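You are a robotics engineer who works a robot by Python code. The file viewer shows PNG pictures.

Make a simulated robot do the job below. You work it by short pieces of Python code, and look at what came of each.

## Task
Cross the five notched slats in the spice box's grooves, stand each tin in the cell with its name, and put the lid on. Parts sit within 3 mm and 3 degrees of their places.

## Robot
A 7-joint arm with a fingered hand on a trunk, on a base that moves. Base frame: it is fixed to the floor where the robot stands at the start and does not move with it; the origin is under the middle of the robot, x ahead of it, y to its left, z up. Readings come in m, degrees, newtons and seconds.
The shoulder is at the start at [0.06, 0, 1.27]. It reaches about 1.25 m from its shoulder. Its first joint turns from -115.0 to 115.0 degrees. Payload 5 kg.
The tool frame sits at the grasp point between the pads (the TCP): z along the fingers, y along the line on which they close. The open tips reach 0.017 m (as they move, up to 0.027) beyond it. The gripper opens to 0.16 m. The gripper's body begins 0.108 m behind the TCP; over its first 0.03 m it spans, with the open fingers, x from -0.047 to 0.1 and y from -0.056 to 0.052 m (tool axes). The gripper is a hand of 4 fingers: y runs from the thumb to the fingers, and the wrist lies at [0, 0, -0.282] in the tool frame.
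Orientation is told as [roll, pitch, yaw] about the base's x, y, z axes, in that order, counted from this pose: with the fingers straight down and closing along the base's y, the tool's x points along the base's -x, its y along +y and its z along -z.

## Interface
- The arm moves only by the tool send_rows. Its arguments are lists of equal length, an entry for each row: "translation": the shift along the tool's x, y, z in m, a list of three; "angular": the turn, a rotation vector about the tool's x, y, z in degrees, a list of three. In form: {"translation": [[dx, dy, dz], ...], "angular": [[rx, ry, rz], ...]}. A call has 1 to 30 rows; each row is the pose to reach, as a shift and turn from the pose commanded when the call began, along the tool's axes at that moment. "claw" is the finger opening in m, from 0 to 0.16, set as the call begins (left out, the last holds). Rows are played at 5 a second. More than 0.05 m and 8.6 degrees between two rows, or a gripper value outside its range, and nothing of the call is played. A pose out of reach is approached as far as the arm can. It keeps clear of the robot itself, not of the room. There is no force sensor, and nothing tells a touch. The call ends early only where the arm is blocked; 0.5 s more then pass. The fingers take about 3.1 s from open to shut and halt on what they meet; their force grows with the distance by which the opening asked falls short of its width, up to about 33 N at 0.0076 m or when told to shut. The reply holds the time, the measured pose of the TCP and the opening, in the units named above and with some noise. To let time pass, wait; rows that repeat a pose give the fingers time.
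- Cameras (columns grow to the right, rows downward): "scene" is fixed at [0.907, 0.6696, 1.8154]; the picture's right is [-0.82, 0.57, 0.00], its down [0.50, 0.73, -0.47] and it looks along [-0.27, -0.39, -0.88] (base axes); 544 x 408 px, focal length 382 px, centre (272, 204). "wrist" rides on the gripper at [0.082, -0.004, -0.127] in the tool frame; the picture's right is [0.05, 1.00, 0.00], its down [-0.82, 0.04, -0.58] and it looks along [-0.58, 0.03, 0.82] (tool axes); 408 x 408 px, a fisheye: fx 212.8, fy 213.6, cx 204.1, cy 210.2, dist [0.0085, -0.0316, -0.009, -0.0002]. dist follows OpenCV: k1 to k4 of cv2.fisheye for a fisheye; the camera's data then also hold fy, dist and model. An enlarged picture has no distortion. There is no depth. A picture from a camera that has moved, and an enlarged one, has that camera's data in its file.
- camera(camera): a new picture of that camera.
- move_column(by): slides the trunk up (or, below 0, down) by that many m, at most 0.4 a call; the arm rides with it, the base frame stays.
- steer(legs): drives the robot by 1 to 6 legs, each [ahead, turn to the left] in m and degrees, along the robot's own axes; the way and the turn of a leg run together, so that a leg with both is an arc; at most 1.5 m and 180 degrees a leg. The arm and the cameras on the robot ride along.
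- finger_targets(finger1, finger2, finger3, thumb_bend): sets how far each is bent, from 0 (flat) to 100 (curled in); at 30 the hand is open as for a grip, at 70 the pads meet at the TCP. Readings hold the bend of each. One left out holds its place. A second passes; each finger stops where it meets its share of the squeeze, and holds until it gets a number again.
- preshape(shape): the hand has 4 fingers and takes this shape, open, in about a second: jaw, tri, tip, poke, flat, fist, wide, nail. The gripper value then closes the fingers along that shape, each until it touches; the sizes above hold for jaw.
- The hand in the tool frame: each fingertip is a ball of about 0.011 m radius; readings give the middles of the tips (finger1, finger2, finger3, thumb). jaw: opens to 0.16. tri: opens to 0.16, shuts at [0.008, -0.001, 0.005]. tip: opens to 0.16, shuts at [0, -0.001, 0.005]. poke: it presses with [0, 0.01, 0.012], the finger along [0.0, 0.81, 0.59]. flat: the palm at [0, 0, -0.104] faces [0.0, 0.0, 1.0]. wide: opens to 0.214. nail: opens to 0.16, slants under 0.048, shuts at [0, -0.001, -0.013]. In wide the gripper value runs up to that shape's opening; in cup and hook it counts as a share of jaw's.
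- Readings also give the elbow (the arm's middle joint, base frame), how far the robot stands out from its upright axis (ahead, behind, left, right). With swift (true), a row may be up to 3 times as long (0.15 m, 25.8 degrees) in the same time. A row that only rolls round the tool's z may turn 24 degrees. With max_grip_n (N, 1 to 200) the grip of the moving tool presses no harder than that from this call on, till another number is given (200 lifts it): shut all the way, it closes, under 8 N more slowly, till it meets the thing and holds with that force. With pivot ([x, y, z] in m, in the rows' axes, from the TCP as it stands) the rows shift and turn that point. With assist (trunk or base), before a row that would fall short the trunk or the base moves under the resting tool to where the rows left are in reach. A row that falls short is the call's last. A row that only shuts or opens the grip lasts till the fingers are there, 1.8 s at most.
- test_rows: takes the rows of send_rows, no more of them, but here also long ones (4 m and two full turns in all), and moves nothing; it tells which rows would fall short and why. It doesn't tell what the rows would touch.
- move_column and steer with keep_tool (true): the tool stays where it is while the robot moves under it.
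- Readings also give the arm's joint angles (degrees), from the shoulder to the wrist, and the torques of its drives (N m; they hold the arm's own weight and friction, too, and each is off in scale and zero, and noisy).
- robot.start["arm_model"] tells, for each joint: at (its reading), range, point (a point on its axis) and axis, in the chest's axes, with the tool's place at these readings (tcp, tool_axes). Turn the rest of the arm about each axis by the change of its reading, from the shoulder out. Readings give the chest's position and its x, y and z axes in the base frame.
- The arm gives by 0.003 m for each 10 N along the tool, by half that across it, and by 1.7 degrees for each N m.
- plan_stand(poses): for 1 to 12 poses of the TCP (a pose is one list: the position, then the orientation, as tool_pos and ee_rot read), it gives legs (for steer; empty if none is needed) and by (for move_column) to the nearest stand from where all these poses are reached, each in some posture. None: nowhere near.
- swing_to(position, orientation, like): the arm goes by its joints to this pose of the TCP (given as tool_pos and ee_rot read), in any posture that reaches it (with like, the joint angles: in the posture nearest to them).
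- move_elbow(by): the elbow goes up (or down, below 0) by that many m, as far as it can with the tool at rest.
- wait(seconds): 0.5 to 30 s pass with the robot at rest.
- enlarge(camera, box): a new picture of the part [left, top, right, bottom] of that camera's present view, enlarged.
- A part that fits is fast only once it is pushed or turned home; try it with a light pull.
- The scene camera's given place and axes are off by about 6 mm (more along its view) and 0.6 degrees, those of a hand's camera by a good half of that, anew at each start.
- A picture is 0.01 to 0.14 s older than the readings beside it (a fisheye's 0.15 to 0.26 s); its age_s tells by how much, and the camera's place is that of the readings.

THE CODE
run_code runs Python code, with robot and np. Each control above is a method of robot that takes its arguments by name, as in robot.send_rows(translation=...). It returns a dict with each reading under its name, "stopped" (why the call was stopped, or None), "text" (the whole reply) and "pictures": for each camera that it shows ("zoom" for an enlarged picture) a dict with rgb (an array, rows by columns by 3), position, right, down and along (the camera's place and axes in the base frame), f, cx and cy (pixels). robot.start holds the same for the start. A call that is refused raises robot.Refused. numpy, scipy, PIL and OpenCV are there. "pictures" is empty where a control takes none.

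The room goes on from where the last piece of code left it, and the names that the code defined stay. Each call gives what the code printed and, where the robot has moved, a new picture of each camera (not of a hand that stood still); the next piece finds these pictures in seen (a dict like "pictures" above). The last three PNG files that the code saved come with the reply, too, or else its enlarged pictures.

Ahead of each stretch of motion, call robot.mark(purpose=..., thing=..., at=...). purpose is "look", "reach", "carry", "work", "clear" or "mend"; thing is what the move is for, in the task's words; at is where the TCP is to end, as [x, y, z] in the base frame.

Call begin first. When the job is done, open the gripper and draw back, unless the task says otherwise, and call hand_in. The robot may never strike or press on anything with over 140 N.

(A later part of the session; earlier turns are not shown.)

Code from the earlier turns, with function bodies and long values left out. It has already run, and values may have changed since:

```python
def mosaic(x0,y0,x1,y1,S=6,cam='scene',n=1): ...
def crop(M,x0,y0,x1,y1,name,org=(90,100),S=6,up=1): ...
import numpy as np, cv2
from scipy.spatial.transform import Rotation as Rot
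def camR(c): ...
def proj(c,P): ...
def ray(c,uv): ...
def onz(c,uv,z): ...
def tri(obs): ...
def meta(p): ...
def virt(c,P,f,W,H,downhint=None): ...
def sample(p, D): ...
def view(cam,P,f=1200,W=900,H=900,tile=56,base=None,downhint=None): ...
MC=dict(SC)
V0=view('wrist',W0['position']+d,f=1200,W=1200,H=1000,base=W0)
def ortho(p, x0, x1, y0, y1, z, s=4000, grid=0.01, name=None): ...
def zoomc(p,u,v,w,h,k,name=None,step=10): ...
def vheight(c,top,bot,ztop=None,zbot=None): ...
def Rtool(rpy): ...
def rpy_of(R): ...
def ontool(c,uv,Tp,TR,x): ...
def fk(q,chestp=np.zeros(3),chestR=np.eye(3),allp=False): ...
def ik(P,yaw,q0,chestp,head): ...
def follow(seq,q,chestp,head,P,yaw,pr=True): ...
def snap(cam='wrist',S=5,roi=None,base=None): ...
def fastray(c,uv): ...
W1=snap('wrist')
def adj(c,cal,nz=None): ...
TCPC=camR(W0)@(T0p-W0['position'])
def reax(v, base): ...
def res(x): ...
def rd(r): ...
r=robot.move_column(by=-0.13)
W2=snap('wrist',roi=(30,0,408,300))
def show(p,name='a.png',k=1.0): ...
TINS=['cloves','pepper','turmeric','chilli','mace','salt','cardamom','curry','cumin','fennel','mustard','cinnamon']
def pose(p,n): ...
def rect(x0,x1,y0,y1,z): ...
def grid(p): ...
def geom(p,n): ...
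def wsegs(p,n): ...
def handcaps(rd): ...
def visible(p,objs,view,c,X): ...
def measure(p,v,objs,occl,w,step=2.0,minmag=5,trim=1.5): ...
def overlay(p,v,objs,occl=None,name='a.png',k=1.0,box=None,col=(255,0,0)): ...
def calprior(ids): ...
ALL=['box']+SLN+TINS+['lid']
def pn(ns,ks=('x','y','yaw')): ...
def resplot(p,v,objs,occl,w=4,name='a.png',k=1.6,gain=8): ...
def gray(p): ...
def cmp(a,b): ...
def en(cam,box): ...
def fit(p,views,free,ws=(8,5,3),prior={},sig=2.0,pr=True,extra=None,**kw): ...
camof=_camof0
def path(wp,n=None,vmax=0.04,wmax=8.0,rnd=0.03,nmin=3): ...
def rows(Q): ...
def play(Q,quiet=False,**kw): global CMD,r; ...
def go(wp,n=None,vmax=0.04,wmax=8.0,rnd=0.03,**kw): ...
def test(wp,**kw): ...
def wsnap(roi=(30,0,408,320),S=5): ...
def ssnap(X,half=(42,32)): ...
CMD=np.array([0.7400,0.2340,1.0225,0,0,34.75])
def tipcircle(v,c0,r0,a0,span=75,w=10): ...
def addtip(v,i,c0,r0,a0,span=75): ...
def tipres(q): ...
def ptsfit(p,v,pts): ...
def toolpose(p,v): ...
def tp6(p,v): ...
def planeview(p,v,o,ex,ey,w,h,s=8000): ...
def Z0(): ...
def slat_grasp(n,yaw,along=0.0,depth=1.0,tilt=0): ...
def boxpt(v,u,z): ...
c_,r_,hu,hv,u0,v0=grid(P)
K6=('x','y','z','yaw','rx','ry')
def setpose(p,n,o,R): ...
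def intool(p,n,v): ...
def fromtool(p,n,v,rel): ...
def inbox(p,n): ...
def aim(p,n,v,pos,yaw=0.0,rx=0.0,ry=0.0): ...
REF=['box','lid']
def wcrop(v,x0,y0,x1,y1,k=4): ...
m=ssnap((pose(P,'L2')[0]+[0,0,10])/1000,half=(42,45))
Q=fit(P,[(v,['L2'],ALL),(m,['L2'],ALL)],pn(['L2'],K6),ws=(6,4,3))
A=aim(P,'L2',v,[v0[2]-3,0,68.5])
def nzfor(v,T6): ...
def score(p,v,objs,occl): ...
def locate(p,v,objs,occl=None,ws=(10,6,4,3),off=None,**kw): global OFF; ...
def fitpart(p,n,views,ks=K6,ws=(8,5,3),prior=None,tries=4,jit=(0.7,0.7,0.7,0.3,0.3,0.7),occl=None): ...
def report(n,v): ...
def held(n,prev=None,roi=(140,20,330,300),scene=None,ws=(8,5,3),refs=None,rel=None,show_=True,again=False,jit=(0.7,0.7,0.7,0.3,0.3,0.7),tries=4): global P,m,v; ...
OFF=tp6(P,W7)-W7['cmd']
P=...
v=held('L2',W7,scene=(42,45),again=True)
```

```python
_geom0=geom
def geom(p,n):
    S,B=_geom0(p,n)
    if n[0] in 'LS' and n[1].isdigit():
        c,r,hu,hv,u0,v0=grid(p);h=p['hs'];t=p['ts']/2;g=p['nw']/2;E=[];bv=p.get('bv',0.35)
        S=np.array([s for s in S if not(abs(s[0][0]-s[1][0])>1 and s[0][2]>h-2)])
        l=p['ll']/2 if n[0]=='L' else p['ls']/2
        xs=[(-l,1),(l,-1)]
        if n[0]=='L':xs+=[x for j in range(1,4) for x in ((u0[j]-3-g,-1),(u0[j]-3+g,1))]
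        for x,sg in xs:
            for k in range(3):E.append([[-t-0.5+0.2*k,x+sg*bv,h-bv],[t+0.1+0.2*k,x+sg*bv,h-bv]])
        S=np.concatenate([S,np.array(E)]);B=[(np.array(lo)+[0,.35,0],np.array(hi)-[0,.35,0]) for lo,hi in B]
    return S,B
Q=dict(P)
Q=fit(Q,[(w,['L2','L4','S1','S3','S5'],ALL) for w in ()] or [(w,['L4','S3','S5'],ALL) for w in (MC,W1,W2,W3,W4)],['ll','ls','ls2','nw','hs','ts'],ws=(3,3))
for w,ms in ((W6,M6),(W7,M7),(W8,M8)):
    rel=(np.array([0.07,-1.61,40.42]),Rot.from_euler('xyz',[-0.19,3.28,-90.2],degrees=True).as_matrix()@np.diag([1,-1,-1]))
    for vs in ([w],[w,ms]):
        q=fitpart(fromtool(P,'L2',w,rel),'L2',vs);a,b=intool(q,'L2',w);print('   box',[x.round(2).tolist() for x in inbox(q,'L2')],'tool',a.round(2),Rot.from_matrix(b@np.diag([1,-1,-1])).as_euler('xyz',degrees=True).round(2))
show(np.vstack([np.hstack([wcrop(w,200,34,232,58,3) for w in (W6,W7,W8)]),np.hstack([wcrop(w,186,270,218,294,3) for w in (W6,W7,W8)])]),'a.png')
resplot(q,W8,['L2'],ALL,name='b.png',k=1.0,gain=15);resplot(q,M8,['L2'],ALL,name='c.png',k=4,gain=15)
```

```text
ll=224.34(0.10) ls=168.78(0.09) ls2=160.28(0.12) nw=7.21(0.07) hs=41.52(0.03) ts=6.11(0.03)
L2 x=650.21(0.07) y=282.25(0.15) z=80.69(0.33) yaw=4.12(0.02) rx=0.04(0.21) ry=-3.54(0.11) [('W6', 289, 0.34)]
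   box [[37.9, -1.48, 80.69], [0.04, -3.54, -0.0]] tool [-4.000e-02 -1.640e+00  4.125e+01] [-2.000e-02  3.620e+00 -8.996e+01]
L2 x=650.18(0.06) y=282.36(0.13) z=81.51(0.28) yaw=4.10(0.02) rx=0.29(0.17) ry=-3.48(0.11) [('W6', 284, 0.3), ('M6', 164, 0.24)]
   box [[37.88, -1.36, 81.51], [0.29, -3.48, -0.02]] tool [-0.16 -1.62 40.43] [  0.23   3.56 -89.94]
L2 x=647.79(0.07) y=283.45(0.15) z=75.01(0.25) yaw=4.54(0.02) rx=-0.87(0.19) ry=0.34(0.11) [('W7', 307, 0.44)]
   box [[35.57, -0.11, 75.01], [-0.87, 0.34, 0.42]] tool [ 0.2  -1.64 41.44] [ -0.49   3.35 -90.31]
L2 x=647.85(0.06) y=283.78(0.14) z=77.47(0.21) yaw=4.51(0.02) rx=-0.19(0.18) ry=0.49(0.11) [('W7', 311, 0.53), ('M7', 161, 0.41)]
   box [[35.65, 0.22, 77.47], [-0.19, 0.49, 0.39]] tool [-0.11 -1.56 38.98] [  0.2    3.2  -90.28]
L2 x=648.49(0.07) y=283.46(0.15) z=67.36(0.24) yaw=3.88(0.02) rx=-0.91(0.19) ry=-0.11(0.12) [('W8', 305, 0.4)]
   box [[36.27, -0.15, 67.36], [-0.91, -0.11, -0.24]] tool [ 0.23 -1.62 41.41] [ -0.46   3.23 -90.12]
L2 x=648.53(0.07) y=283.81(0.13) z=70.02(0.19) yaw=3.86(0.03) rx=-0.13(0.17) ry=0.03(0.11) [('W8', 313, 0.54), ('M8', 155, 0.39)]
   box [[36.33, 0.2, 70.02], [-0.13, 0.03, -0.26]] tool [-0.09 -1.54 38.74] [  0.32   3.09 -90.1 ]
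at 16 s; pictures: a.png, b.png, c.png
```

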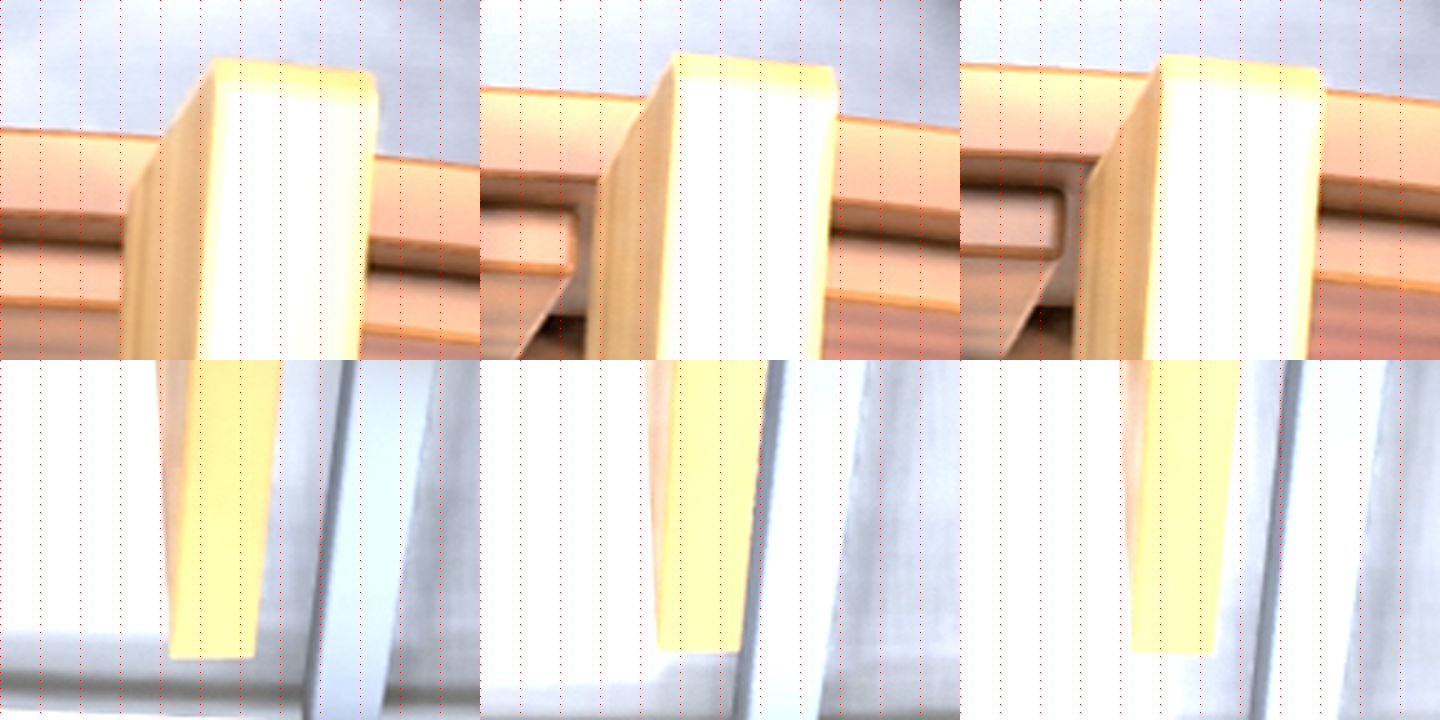

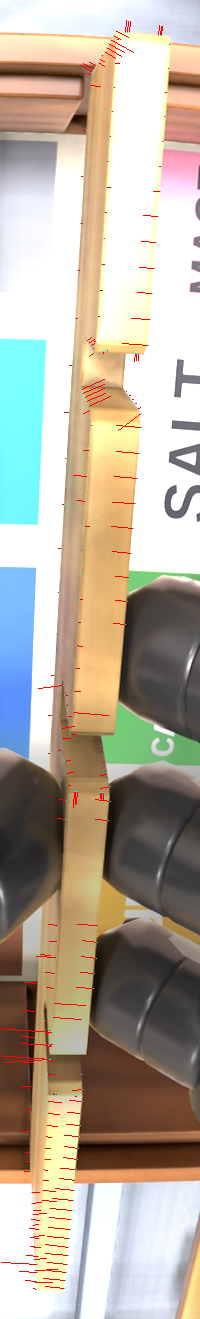

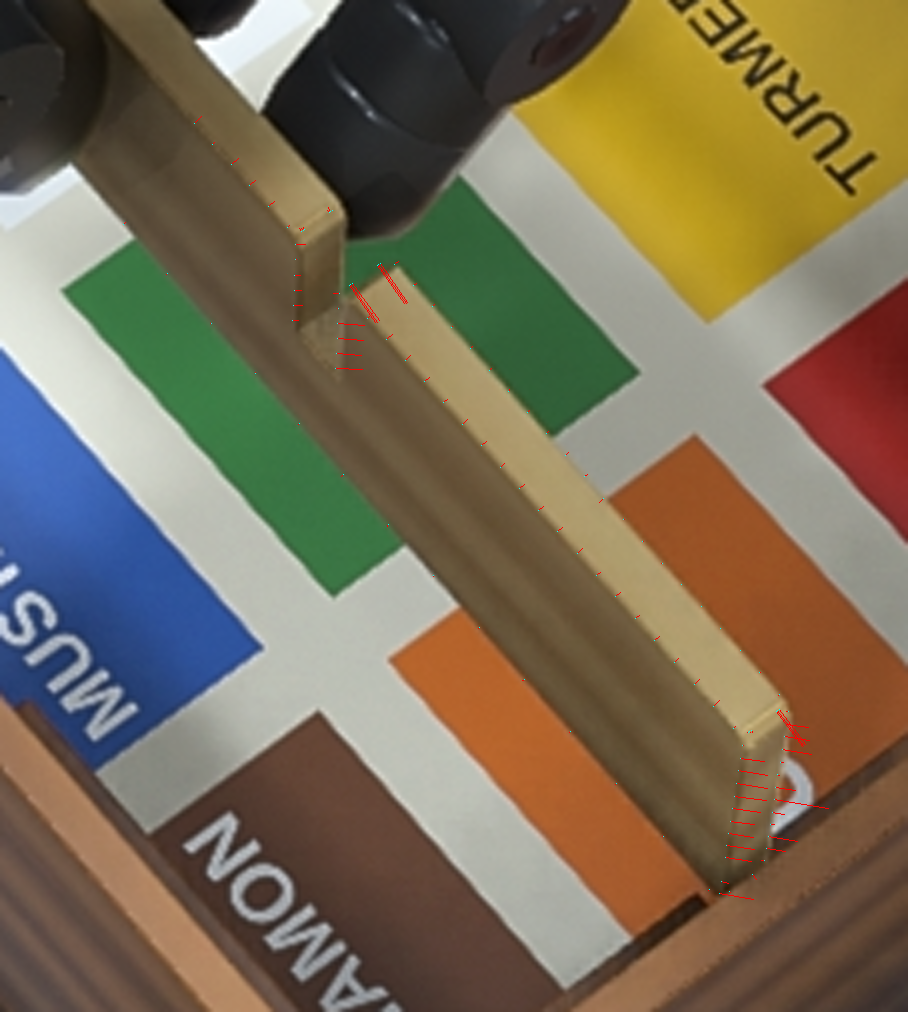

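```python
Pq=setpose(P,'L2',*(lambda ob,Rb:(ob+Rb@np.array([36.3,0.05,68.5]),Rb@Rot.from_euler('xyz',[-0.3,0,-0.22],degrees=True).as_matrix()))(*pose(P,'box')))
A=aim(Pq,'L2',W8,[v0[2]-3,0,68]);print(A.round(4))
dz=np.array([0,0,1,0,0,0.])
play([A,A-dz*0.001,A-dz*0.003,A-dz*0.006,A-dz*0.010,A-dz*0.014,A-dz*0.016])
P=Pq
v=held('L2',W8,roi=(120,20,340,300),scene=(42,45))
```

```text
[6.48400e-01 2.85600e-01 9.69300e-01 3.12260e+00 8.10000e-03 9.38758e+01]
rows 7 t 18.0 stopped None cmd [0.6484, 0.2856, 0.9533, 3.1226, 0.0081, 93.8758] err [-0.2, -0.8, -0.6, -0.1, 0.3, 0.0] gap 0.002
  tips [[0.0302, 0.0104, 0.006], [0.0005, 0.0106, 0.0063], [-0.0303, 0.0103, 0.006], [0.0, -0.0127, 0.0036]] bend [70.0, 70.0, 70.0, 69.0] 
  q [45.1, 27.4, 40.4, 122.9, -25.4, 41.4, -136.5] tau [-0.16, -26.48, 5.6, -9.83, 0.08, -0.16, 0.01] trunk [-0.495, 0.495]
W9 noise [0.05, -0.12, 0.03, 0.59, -2.17, -0.18] sd [0.04, 0.05, 0.02, 0.07, 0.06, 0.08] [('box', 814, 0.36), ('lid', 16, 0.26)] off [ 0.48 -2.13 -0.14 -0.04  0.35 -0.12]
L2 x=648.27(0.07) y=283.17(0.20) z=52.35(0.37) yaw=3.94(0.03) rx=-0.08(0.26) ry=0.06(0.11) [('W9', 308, 0.43), ('M9', 143, 0.37)]
in box [36.03, -0.42, 52.35] [-0.08, 0.06, -0.18]
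in tool [-0.03, -1.55, 40.1] [0.27, 3.02, -90.18]
at 18 s; pictures: scene, wrist, a.png, b.png
```

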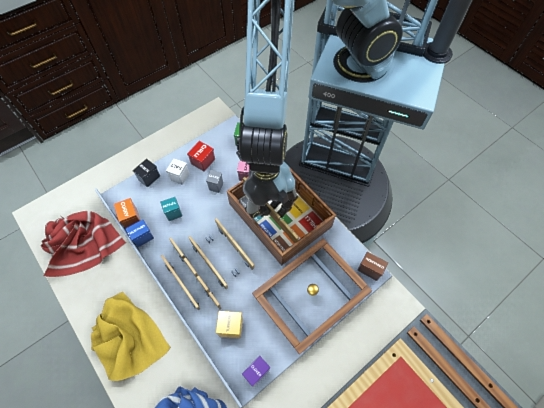

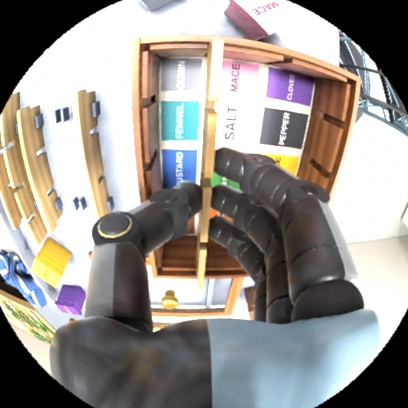

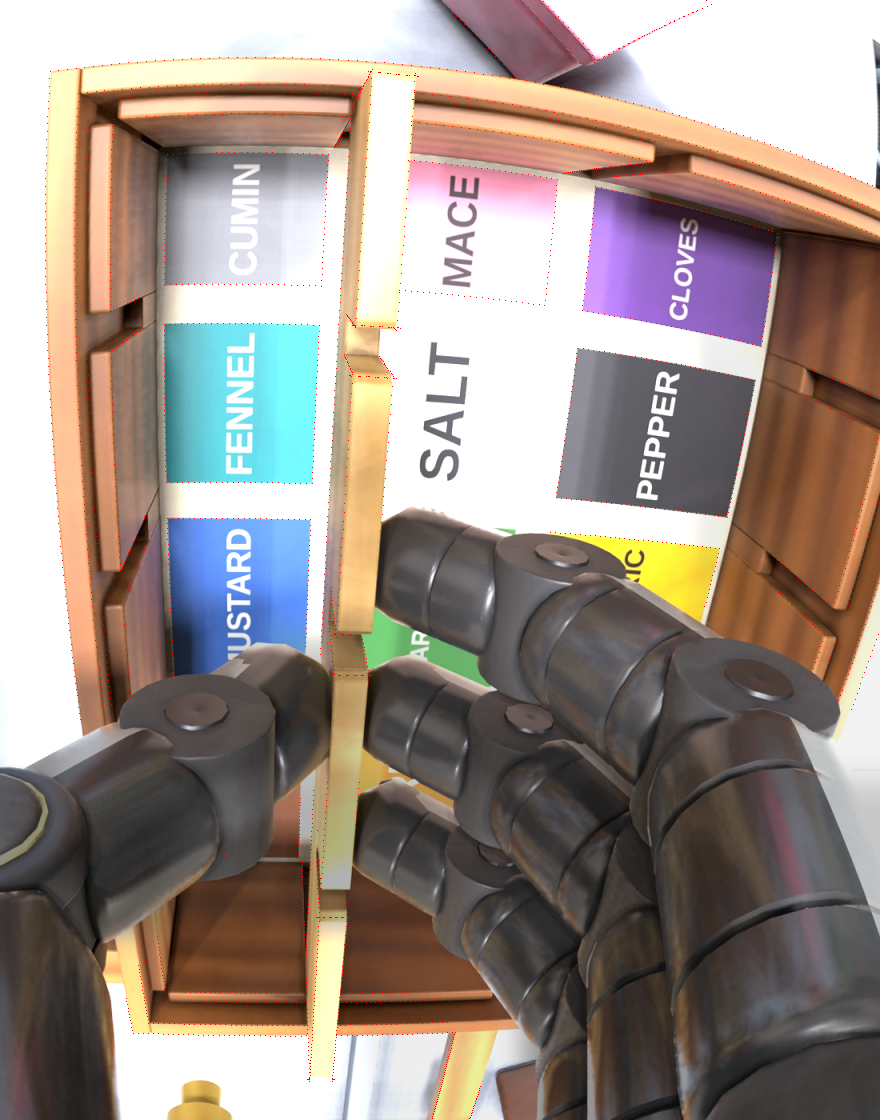

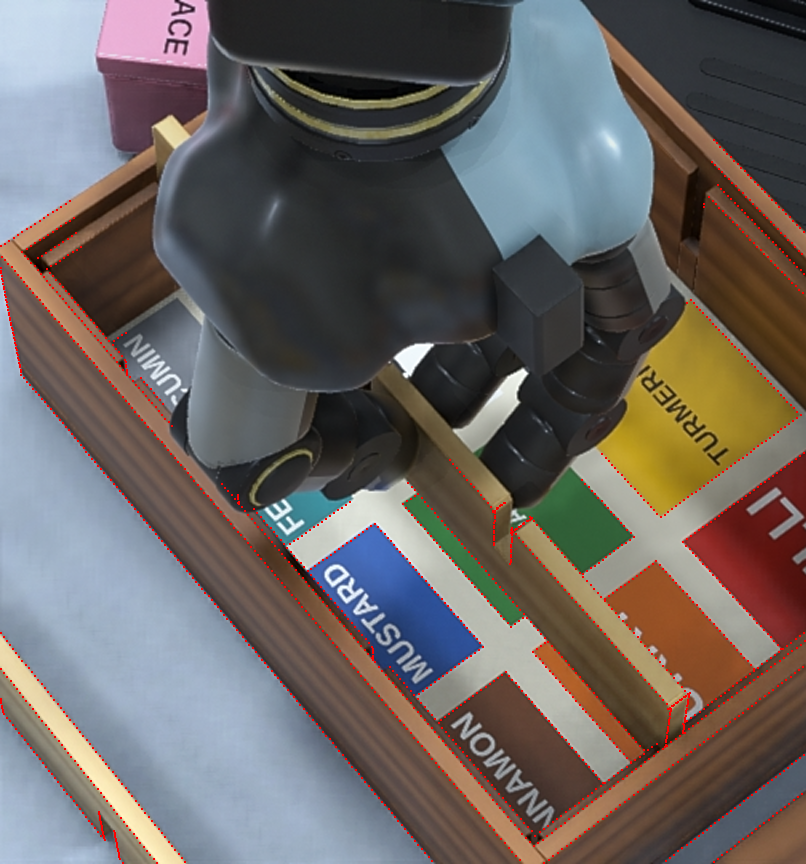

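```python
A=aim(P,'L2',v,[v0[2]-3,0,17],yaw=-0.05);print(A.round(4))
go([A],vmax=0.008)
robot.mark(purpose='clear',thing='first long notched slat',at=[0.648,0.284,0.96])
play([CMD],claw=0.012)
```

```text
[ 6.48100e-01  2.85900e-01  9.18000e-01  3.05830e+00 -7.20000e-02
  9.40047e+01]
rows 8 t 19.9 stopped None cmd [0.6481, 0.2859, 0.918, 3.0583, -0.072, 94.0047] err [-0.8, -0.9, -0.6, -0.3, 0.1, -0.1] gap 0.002
  tips [[0.0302, 0.0104, 0.006], [0.0005, 0.0106, 0.0063], [-0.0303, 0.0103, 0.006], [0.0, -0.0127, 0.0036]] bend [70.0, 70.0, 70.0, 69.0] 
  q [42.8, 30.5, 37.6, 124.0, -28.8, 37.2, -133.8] tau [-0.57, -28.74, 6.28, -9.08, 0.22, -0.15, -0.04] trunk [-0.495, 0.495]
rows 1 t 21.1 stopped None cmd [0.6481, 0.2859, 0.918, 3.0583, -0.072, 94.0047] err [-0.2, -1.1, -0.4, -0.4, 0.1, -0.1] gap 0.0115
  tips [[0.0309, 0.0147, 0.0061], [-0.0004, 0.0155, 0.0063], [-0.03, 0.0161, 0.0061], [0.0002, -0.0184, 0.0043]] bend [68.0, 68.0, 67.0, 67.0] 
  q [42.8, 30.4, 37.6, 124.1, -28.8, 37.2, -133.8] tau [-0.51, -28.38, 5.04, -9.87, -0.15, -0.58, 0.02] trunk [-0.495, 0.495]
at 21 s; pictures: scene, wrist
```

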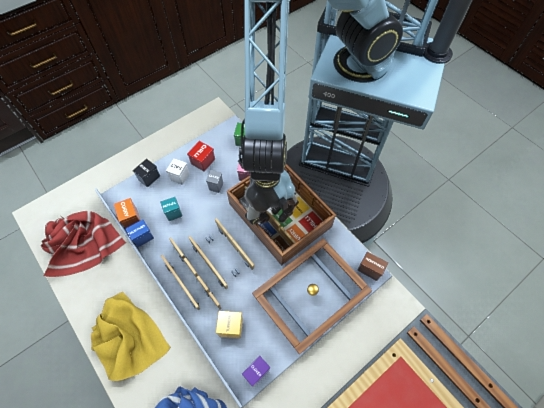

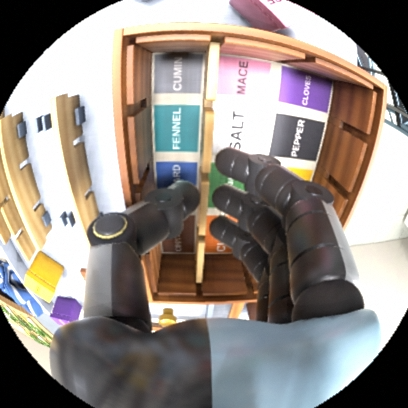

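```python
def putbox(p,n,pos,yaw=0):
    ob,Rb=pose(p,'box');return setpose(p,n,ob+Rb@np.array(pos,float),Rb@Rot.from_euler('z',yaw,degrees=True).as_matrix())
P=putbox(P,'L2',[v0[2]-3,0,P['hf']])
v=wsnap(roi=(100,15,340,310));P=locate(P,v,['box']);P=fitpart(P,'L2',[v]);report('L2',v)
m=ssnap([0.62,0.29,0.9],half=(60,55));Q=fit(P,[(m,['box'],ALL)],pn(['box']),ws=(5,3))
overlay(P,v,ALL,name='a.png',k=0.8);
```

```text
W10 noise [-0.05, -0.03, -0.02, 2.48, -1.72, 0.39] sd [0.04, 0.04, 0.02, 0.04, 0.03, 0.06] [('box', 804, 0.34)] off [-0.5  -2.58 -0.19 -0.25  0.1  -0.14]
L2 x=647.81(0.07) y=284.06(0.13) z=5.42(0.20) yaw=4.07(0.02) rx=0.14(0.20) ry=-0.15(0.11) [('W10', 343, 0.38)]
in box [35.63, 0.5, 5.42] [0.14, -0.15, -0.05]
in tool [-0.74, -2.83, 51.59] [0.16, 2.95, -90.2]
box.x=612.28(0.05) box.y=281.03(0.05) box.yaw=4.11(0.04)
at 21 s; pictures: a.png
```

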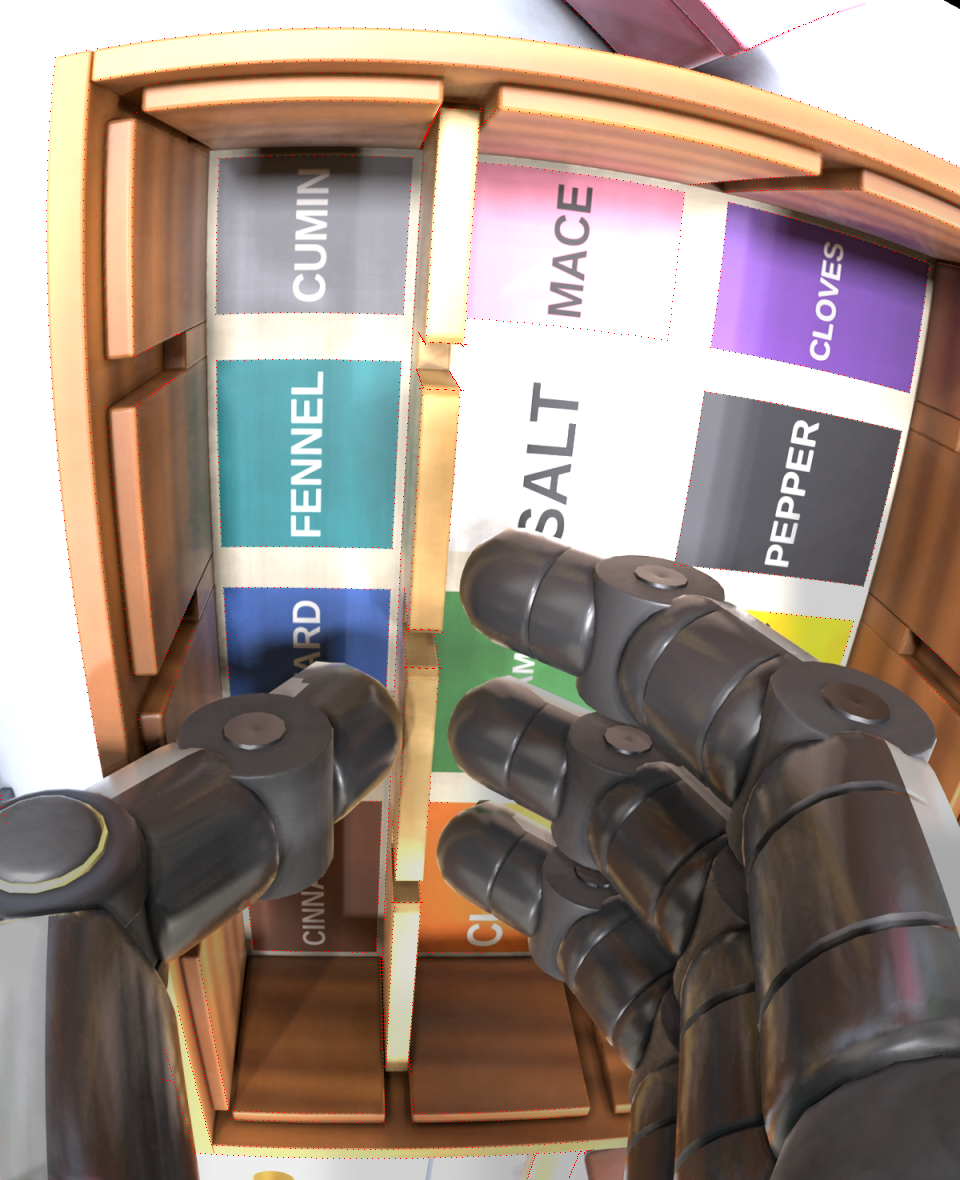

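```python
P['bv']=0.35;P['L2.z']=P['hf'];P['L2.rx']=0
Q=fit(P,[(W10,['L2'],ALL)],pn(['L2'],('x','y','yaw','ry'))+['ts','nw','bv'],ws=(4,3,3));print(fit.parts,inbox(Q,'L2'))
Q2=fit(Q,[(W10,['L2'],ALL)],pn(['L2'],('x','y','yaw','ry','z','rx'))+['ts','nw','bv'],ws=(4,3,3));print(fit.parts,inbox(Q2,'L2'))
NL=[n for n in ALL if n!='L2']
Q3=fit(P,[(w,['L4','S3','S5'],NL) for w in (W3,W4,W5,W6)],['ts','nw','bv','hs','ll','ls'],ws=(3,3));print(fit.parts)
# tins: lid sizes follow the cells (3 mm less)
P0=dict(P)
for i,n in enumerate(TINS):P[n+'.a']=r_[i//4]-3.2;P[n+'.b']=c_[i%4]-3.2
early=[MC,V0,W1,W2]
for n in TINS:
    P=fitpart(P,n,early+([W6,M6] if n in('mace','cumin','fennel','turmeric','cloves') else []),ks=('x','y','yaw'),ws=(8,5,3),jit=(1.5,1.5,0,1.5,0,0),occl=NL);print('    moved',[round(P[n+k]-P0[n+k],2) for k in ('.x','.y','.yaw')])
overlay(P,MC,TINS,NL,name='a.png',box=(100,100,1050,900),k=1.5);
```

```text
L2.x=647.98(0.08) L2.y=283.58(0.14) L2.yaw=4.10(0.02) L2.ry=-0.07(0.12) ts=6.04(0.05) nw=7.19(0.26) bv=0.62(30.00)
[('W10', 'L2', 292, 0.26)] (array([3.57734823e+01, 1.40562062e-02, 7.76633575e+00]), array([ 0.        , -0.06897351, -0.02009134]))
L2.x=648.03(0.14) L2.y=283.23(0.52) L2.yaw=4.14(0.05) L2.ry=-0.08(0.12) L2.z=7.94(1.24) L2.rx=-0.47(0.55) ts=6.03(0.08) nw=7.20(0.28) bv=0.62(30.00)
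[('W10', 'L2', 291, 0.24)] (array([35.79808805, -0.34735385,  7.94415627]), array([-0.46672292, -0.07877058,  0.01592282]))
ts=6.11(0.03) nw=7.23(0.08) bv=0.60(0.06) hs=41.54(0.04) ll=224.17(0.11) ls=168.74(0.08)
[('W3', 'L4', 230, 0.31), ('W3', 'S3', 150, 0.15), ('W3', 'S5', 182, 0.2), ('W4', 'L4', 212, 0.29), ('W4', 'S3', 149, 0.33), ('W4', 'S5', 125, 0.2), ('W5', 'L4', 55, 0.24), ('W5', 'S3', 138, 0.29), ('W6', 'L4', 92, 0.14), ('W6', 'S3', 206, 0.23)]
cloves x=888.67(0.11) y=584.47(0.08) yaw=-170.11(0.29) [('M', 151, 0.54), ('V0', 160, 0.44), ('W1', 166, 0.56), ('W2', 56, 0.34), ('W6', 20, 0.35)]
    moved [0.17, 0.06, 0.1]
pepper x=860.70(0.09) y=-36.63(0.09) yaw=16.70(0.27) [('M', 183, 0.51), ('V0', 102, 0.78), ('W1', 182, 0.99), ('W2', 29, 2.43)]
    moved [0.06, -0.02, -0.06]
turmeric x=884.75(0.07) y=463.86(0.07) yaw=-38.31(0.18) [('M', 192, 0.55), ('V0', 44, 0.73), ('W1', 179, 0.31), ('W2', 159, 0.4), ('W6', 159, 0.41)]
    moved [0.06, -0.02, 0.06]
chilli x=700.33(0.06) y=0.44(0.07) yaw=112.58(0.17) [('M', 214, 0.39), ('V0', 184, 0.56), ('W1', 214, 0.63), ('W2', 161, 1.09)]
    moved [0.28, -0.22, 0.03]
mace x=620.11(0.06) y=122.17(0.05) yaw=137.97(0.19) [('M', 106, 0.34), ('V0', 138, 0.49), ('W1', 120, 0.49), ('W2', 121, 0.33), ('W6', 95, 0.46)]
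    moved [-0.06, 0.14, 0.05]
salt x=784.12(0.09) y=10.26(0.09) yaw=33.55(0.30) [('M', 160, 0.42), ('V0', 113, 0.58), ('W1', 83, 0.55), ('W2', 94, 1.08)]
    moved [0.07, 0.02, 0.05]
cardamom x=555.69(0.08) y=3.49(0.08) yaw=-45.34(0.23) [('M', 168, 0.31), ('V0', 178, 0.22), ('W1', 15, 2.2)]
    moved [-0.01, 0.0, 0.03]
curry x=960.86(0.08) y=55.11(0.08) yaw=170.49(0.21) [('M', 153, 0.27), ('V0', 24, 0.24), ('W1', 194, 0.5), ('W2', 175, 0.35)]
    moved [-0.19, 0.07, -0.04]
cumin x=712.42(0.07) y=99.50(0.06) yaw=-141.69(0.25) [('M', 130, 0.43), ('W1', 122, 0.32), ('W2', 123, 0.39), ('W6', 15, 0.98), ('M6', 128, 0.4)]
    moved [1.87, 1.47, 0.01]
fennel x=855.54(0.07) y=109.73(0.08) yaw=-100.97(0.27) [('M', 151, 0.68), ('W1', 151, 0.58), ('W2', 134, 0.5), ('W6', 9, 0.96)]
    moved [0.02, 0.19, 0.01]
mustard x=958.44(0.11) y=128.71(0.11) yaw=-90.50(0.36) [('M', 167, 0.54), ('W1', 115, 0.8)]
    moved [0.0, 0.04, -0.16]
cinnamon x=510.90(0.08) y=545.08(0.11) yaw=24.55(0.24) [('M', 173, 0.59), ('V0', 45, 1.0), ('W1', 161, 0.18), ('W2', 89, 0.37)]
    moved [0.08, -0.18, -0.0]
at 21 s; pictures: a.png
```

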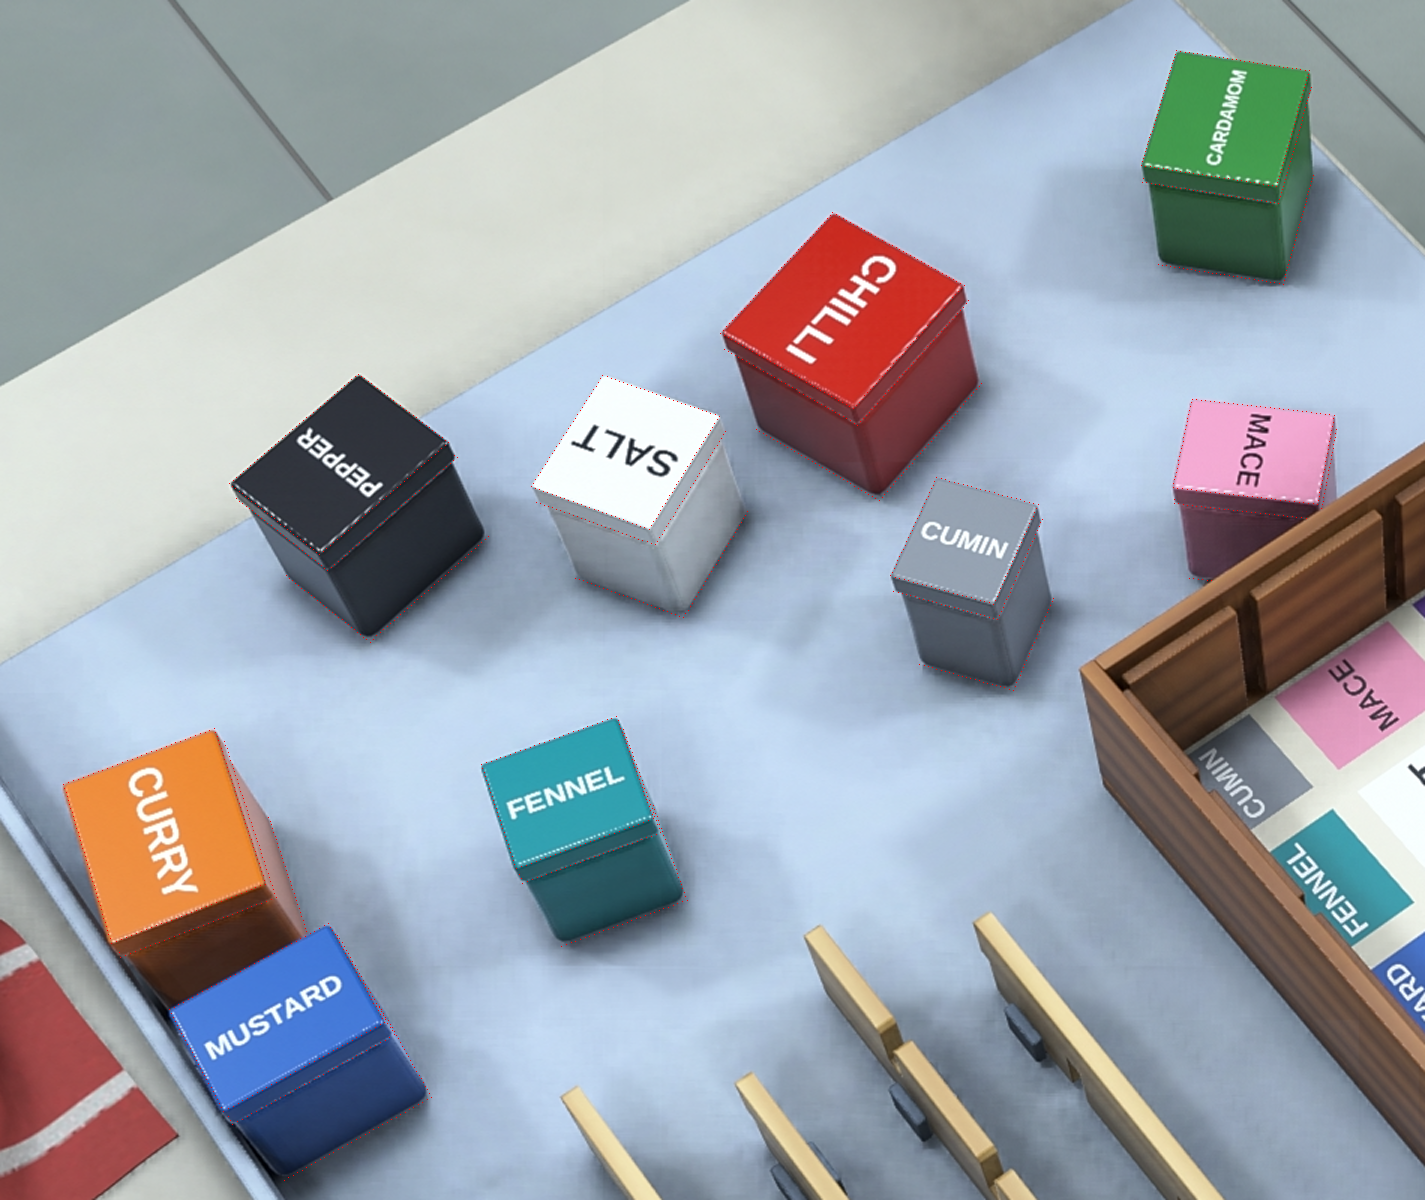

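```python
P.update({k:Q[k] for k in pn(['L2'],('x','y','yaw','ry'))});P.update(ts=6.04,bv=0.45)
def slat_grasp(n,yaw,along=0.0,depth=1.0,tilt=3.1):
    o,R=pose(P,n);X=(o+R@np.array([0,along,P['hs']-depth]))/1000
    e=np.array([tilt,0,yaw]);return np.r_[X-Rtool(e)@np.array([0,0.0003,0]),e]
G=slat_grasp('L4',94.1,depth=0.8)-np.array([-0.0015,-0.0007,-0.0006,0,0,0.1]);print(G.round(4))
robot.mark(purpose='reach',thing='second long notched slat',at=G[:3].tolist())
up=CMD.copy();up[2]=0.972;ab=G.copy();ab[2]=0.965
Q_=path([up,ab,G+dz*0.008],vmax=0.032,rnd=[0.03,0.035]);Q_=np.vstack([Q_,G+dz*0.003,G])
play(Q_,claw=0.0088)
```

```text
[ 0.8933  0.3018  0.902   3.1     0.     94.    ]
rows 16 t 24.7 stopped None cmd [0.8933, 0.3018, 0.902, 3.1, 0.0, 94.0] err [-0.6, 0.1, -0.3, 0.2, 0.1, 0.0] gap 0.0092
  tips [[0.0302, 0.0139, 0.0059], [0.0004, 0.0146, 0.0063], [-0.0302, 0.0141, 0.0064], [0.0, -0.0169, 0.0043]] bend [68.0, 68.0, 68.0, 67.0] 
  q [39.1, 51.2, 34.2, 85.4, -30.6, 56.4, -145.4] tau [-0.08, -42.83, 8.56, -11.88, 0.15, -0.05, -0.08] trunk [-0.495, 0.495]
at 25 s; pictures: scene, wrist
```

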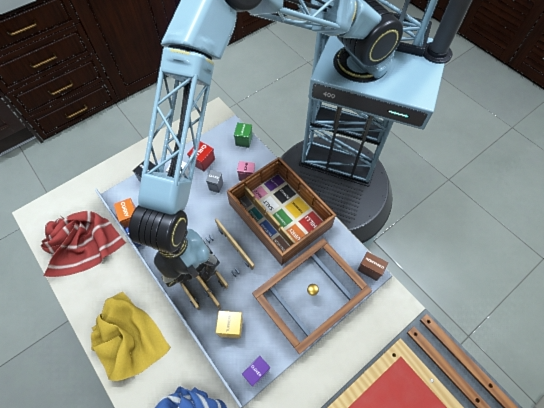

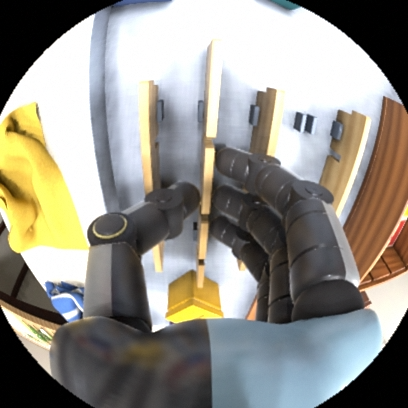

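```python
v=wsnap(roi=(110,30,408,320));OFF=np.array([-0.0015,-0.0007,-0.0006,0,0,0.1]);P=locate(P,v,['box','S1','turmeric','S5'])
Q=fit(P,[(v,['S3','L4'],ALL)],pn(['S3','L4'],('x','yaw','ry')),ws=(8,4,3));report('L4',v)
overlay(P,v,ALL,name='a.png',k=0.8);
```

```text
W11 noise [0.04, -0.03, -0.06, -0.16, -1.17, 3.36] sd [0.04, 0.03, 0.02, 0.04, 0.06, 0.09] [('box', 152, 0.24), ('S1', 93, 0.74), ('turmeric', 90, 0.38), ('S5', 112, 0.17)] off [-1.3  -0.51  1.01  0.25 -0.02 -0.05]
S3.x=849.86(0.22) S3.yaw=184.19(0.21) S3.ry=0.19(0.17) L4.x=891.43(0.07) L4.yaw=184.13(0.02) L4.ry=-0.14(0.11)
in box [279.96, -0.05, 0.0] [0.0, 0.0, 179.97]
in tool [0.19, -1.96, 42.26] [0.03, -3.35, 89.86]
at 25 s; pictures: a.png
```

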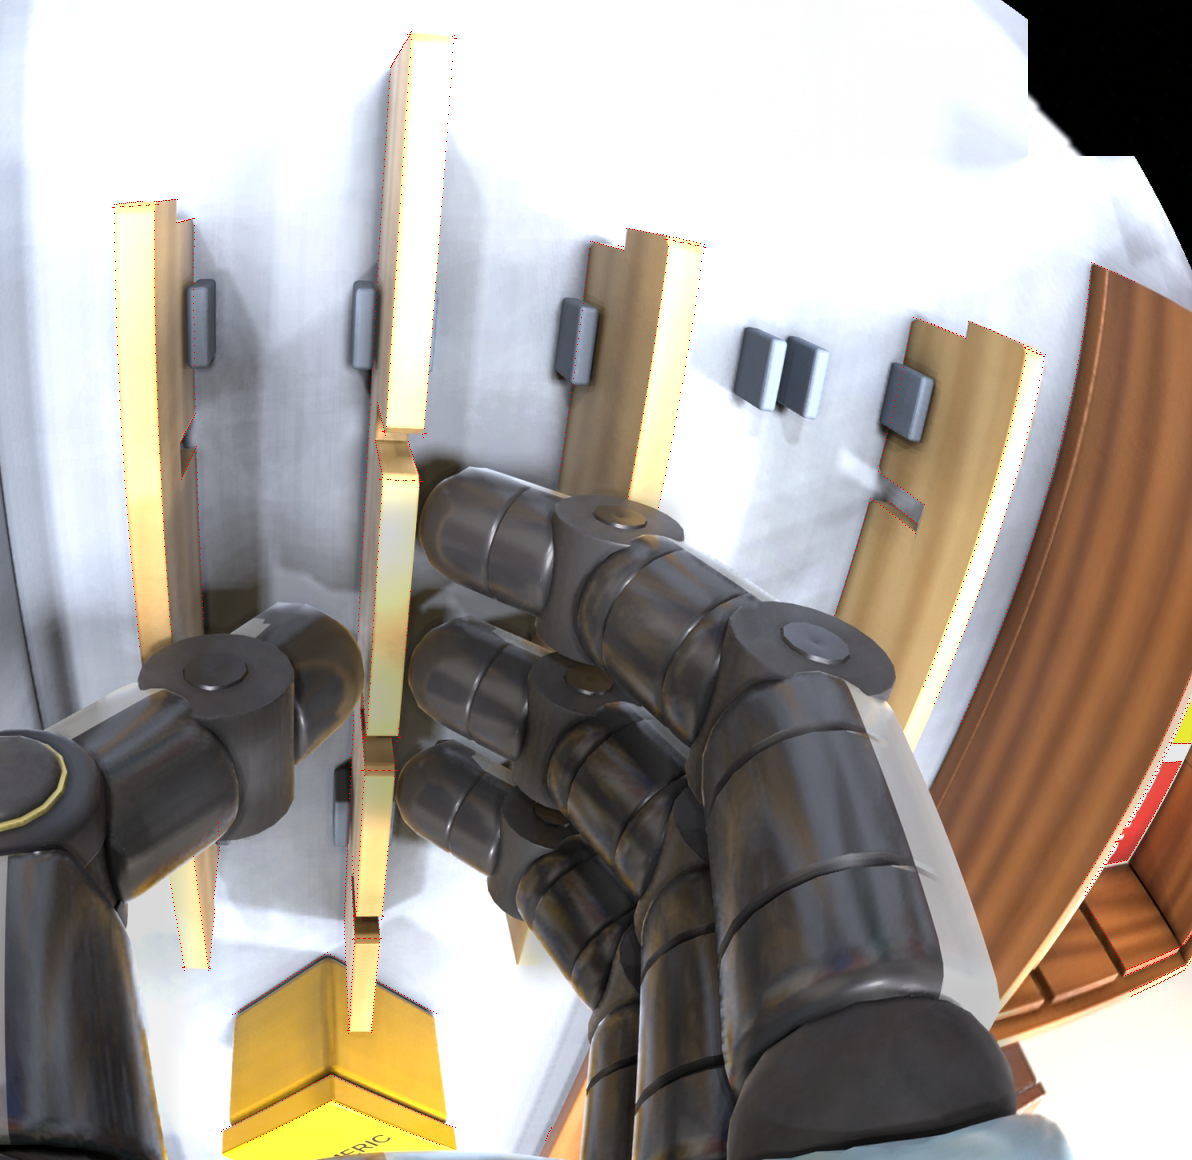

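```python
def aimrel(rel,pos,yaw,tyaw,off):
    """command for a part held as rel to be at pos (box frame), turned by yaw; tyaw: about the tool's yaw"""
    ob,Rb=pose(P,'box');ot=ob+Rb@np.array(pos,float);Rt=Rb@Rot.from_euler('z',yaw,degrees=True).as_matrix()
    TR=Rt@rel[1].T;Tp=(ot-TR@rel[0])/1000;e=rpy_of(TR);e[2]=tyaw+(e[2]-tyaw+180)%360-180;return np.r_[Tp,e]-off
def mkrel(t,e):return (np.array(t,float),Rot.from_euler('xyz',e,degrees=True).as_matrix()@np.diag([1,-1,-1]))
play([CMD-dz*0.001],claw=0.0,max_grip_n=12,quiet=True)
REL=mkrel([0.19,-1.7,41.0],[0.03,-3.25,89.86])
A=aimrel(REL,[v0[1]-3,0,81],0,-86,np.array([-0.0002,-0.002,-0.0004,0,0,0]));print(A.round(4))
robot.mark(purpose='carry',thing='second long notched slat',at=(A[:3]-[0,0,0.072]).tolist())
up=CMD.copy();up[2]=0.997;ab=A.copy();ab[2]=0.995
Q_=path([up,ab,A],vmax=0.035,wmax=8.4,rnd=[0.022,0.01]);Q_=np.vstack([Q_,A]);print(len(Q_),Q_[:6].round(3))
T_,A_=rows(Q_);print(robot.test_rows(translation=T_,angular=A_)['text'])
```

```text
rows 1 t 25.3 stopped None cmd [0.8933, 0.3018, 0.901, 3.1, 0.0, 94.0] err [-0.7, -0.1, 1.0, 0.2, 0.1, 0.0] gap 0.0009
[ 5.9190e-01  2.8130e-01  9.8310e-01  3.2501e+00 -2.2100e-02 -8.6019e+01]
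28 [[ 8.9300e-01  3.0200e-01  9.0700e-01  3.1000e+00  0.0000e+00  9.4000e+01]
 [ 8.9300e-01  3.0200e-01  9.2400e-01  3.1000e+00  0.0000e+00  9.4000e+01]
 [ 8.9300e-01  3.0200e-01  9.5300e-01  3.1000e+00  0.0000e+00  9.4000e+01]
 [ 8.9100e-01  3.0200e-01  9.8800e-01  3.1010e+00 -0.0000e+00  9.2376e+01]
 [ 8.7700e-01  3.0100e-01  9.9600e-01  3.1080e+00 -1.0000e-03  8.3999e+01]
 [ 8.6300e-01  3.0000e-01  9.9700e-01  3.1150e+00 -2.0000e-03  7.5622e+01]]
every row is in reach
fingertips at the last pose, as now bent (base frame): [[0.601, 0.312, 0.977], [0.603, 0.282, 0.977], [0.605, 0.252, 0.977], [0.577, 0.28, 0.978]]
at 25 s; pictures: scene, wrist
```

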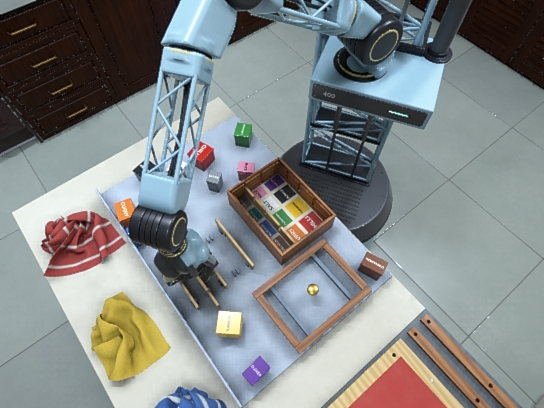

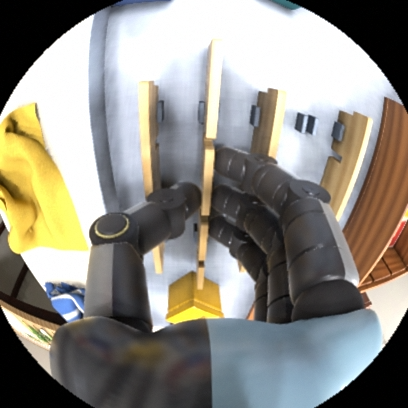

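```python
np.set_printoptions(suppress=True,linewidth=160)
print(r['text'])
v=wsnap(roi=(130,30,300,300));P=locate(P,v,['S1','turmeric','S5','S3']);report('L4',v)
show(np.hstack([wcrop(w,170,135,250,250,1.6) for w in (W5,v)]),'a.png')
```

```text
clock: 25.3
tool_pos: [0.8926, 0.3017, 0.902]
ee_rot: [3.3, 0.1, 94.0]
finger_gap: 0.0009
shape: jaw
bend: [70.0, 70.0, 70.0, 69.0]
fingertips: [[0.0302, 0.0109, 0.0065], [0.0006, 0.0113, 0.0073], [-0.0303, 0.0106, 0.0064], [-0.0003, -0.0142, 0.0039]]
joint angles: [39.1, 51.1, 34.2, 85.4, -30.6, 56.4, -145.4]
joint torques: [0.13, -42.04, 8.51, -11.5, 0.09, -0.1, -0.05]
elbow: [0.5929, 0.0671, 1.4241]
joints allow a turn about the tool's z of: [360.0, -40.0]
trunk travel left (down, up): [-0.495, 0.495]
robot x, y, heading: [0.1297, 0.0385, 34.7]
stands out: [0.846, 0.31, 0.35, 0.35]
chest position: [0.1314, 0.042, 1.1414]
chest axes: [[0.8202, 0.5721, 0.0], [-0.5721, 0.8202, 0.0], [0.0, 0.0, 1.0]]
W12 noise [-0.01, 0.06, 0.01, -0.82, -0.8, 0.25] sd [0.05, 0.08, 0.03, 0.05, 0.06, 0.11] [('turmeric', 29, 0.58), ('S5', 110, 0.22), ('S3', 55, 0.36)] off [-0.97 -0.71  0.32  0.18 -0.01 -0.07]
in box [279.96, -0.05, 0.0] [0.0, 0.0, 179.97]
in tool [-0.04, -1.5, 40.59] [0.02, -3.28, 89.84]
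at 25 s; pictures: a.png
```

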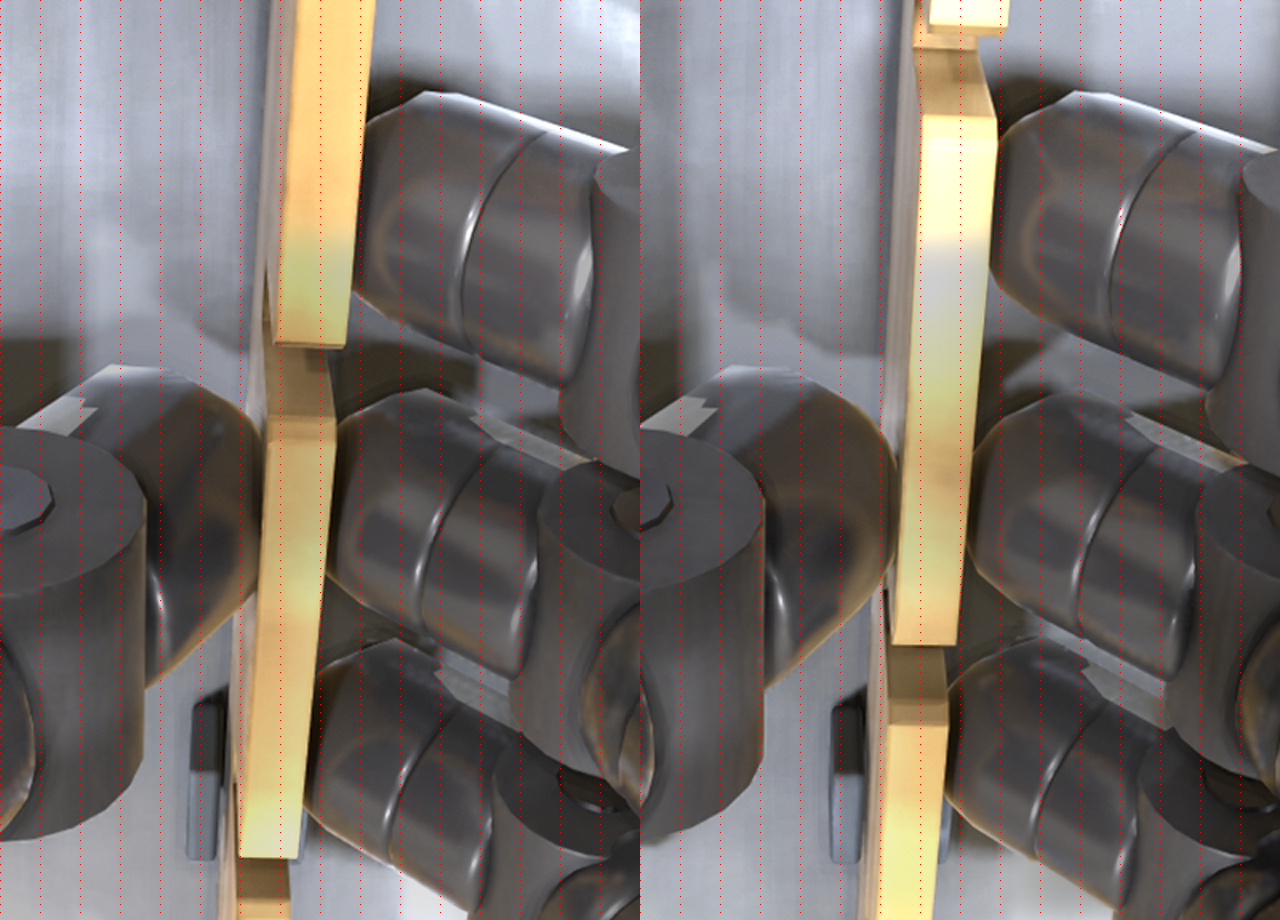

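```python
play(Q_)
```

```text
rows 28 t 31.0 stopped None cmd [0.5919, 0.2813, 0.9831, 3.2501, -0.0221, -86.019] err [-1.7, -1.5, -0.7, -0.1, -0.2, 0.2] gap 0.0027
  tips [[0.0304, 0.0106, 0.0065], [0.0, 0.0107, 0.0056], [-0.0305, 0.0101, 0.0065], [0.0004, -0.0131, 0.0044]] bend [70.0, 70.0, 70.0, 69.0] 
  q [7.2, 12.3, -0.3, 133.3, -2.7, 31.6, 25.4] tau [-0.3, -22.92, -0.01, -11.15, 0.09, -0.42, -0.1] trunk [-0.495, 0.495]
at 31 s; pictures: scene, wrist
```

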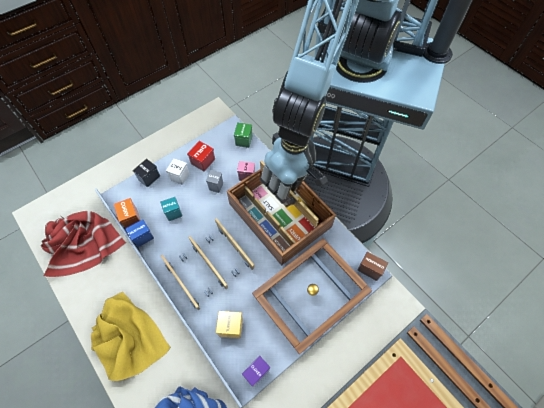

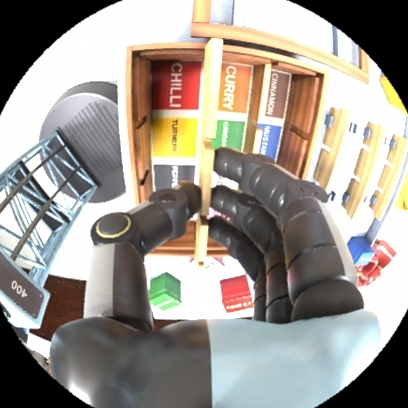

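```python
OFF=np.array([0,-0.001,-0.0004,0,0,0]);REL=mkrel([-0.04,-1.6,40.6],[0.03,-3.25,89.86])
v=held('L4',rel=REL,roi=(70,20,350,300),scene=(55,55),refs=['box','L2'])
Q=fitpart(P,'L4',[v]);print(inbox(Q,'L4'))
```

```text
W13 noise [0.03, -0.1, -0.05, 0.46, -1.0, 4.51] sd [0.05, 0.06, 0.02, 0.11, 0.08, 0.07] [('box', 832, 0.48), ('L2', 96, 0.37)] off [-1.37 -0.58  3.55  0.14 -0.11  0.33]
L4 x=589.78(0.07) y=280.93(0.11) z=84.10(0.16) yaw=4.58(0.02) rx=-0.51(0.13) ry=1.58(0.11) [('W13', 295, 0.4), ('M13', 161, 0.29)]
in box [-22.47, 1.55, 84.1] [-0.51, 1.58, 0.46]
in tool [0.32, -3.24, 41.76] [-0.36, -4.97, 89.73]
L4 x=589.79(0.07) y=281.00(0.13) z=84.52(0.18) yaw=4.63(0.02) rx=-0.01(0.14) ry=1.48(0.11) [('W13', 297, 0.33)]
(array([-22.45832541,   1.61884886,  84.51524044]), array([-0.01112393,  1.48497234,  0.50761752]))
at 31 s; pictures: a.png, b.png
```

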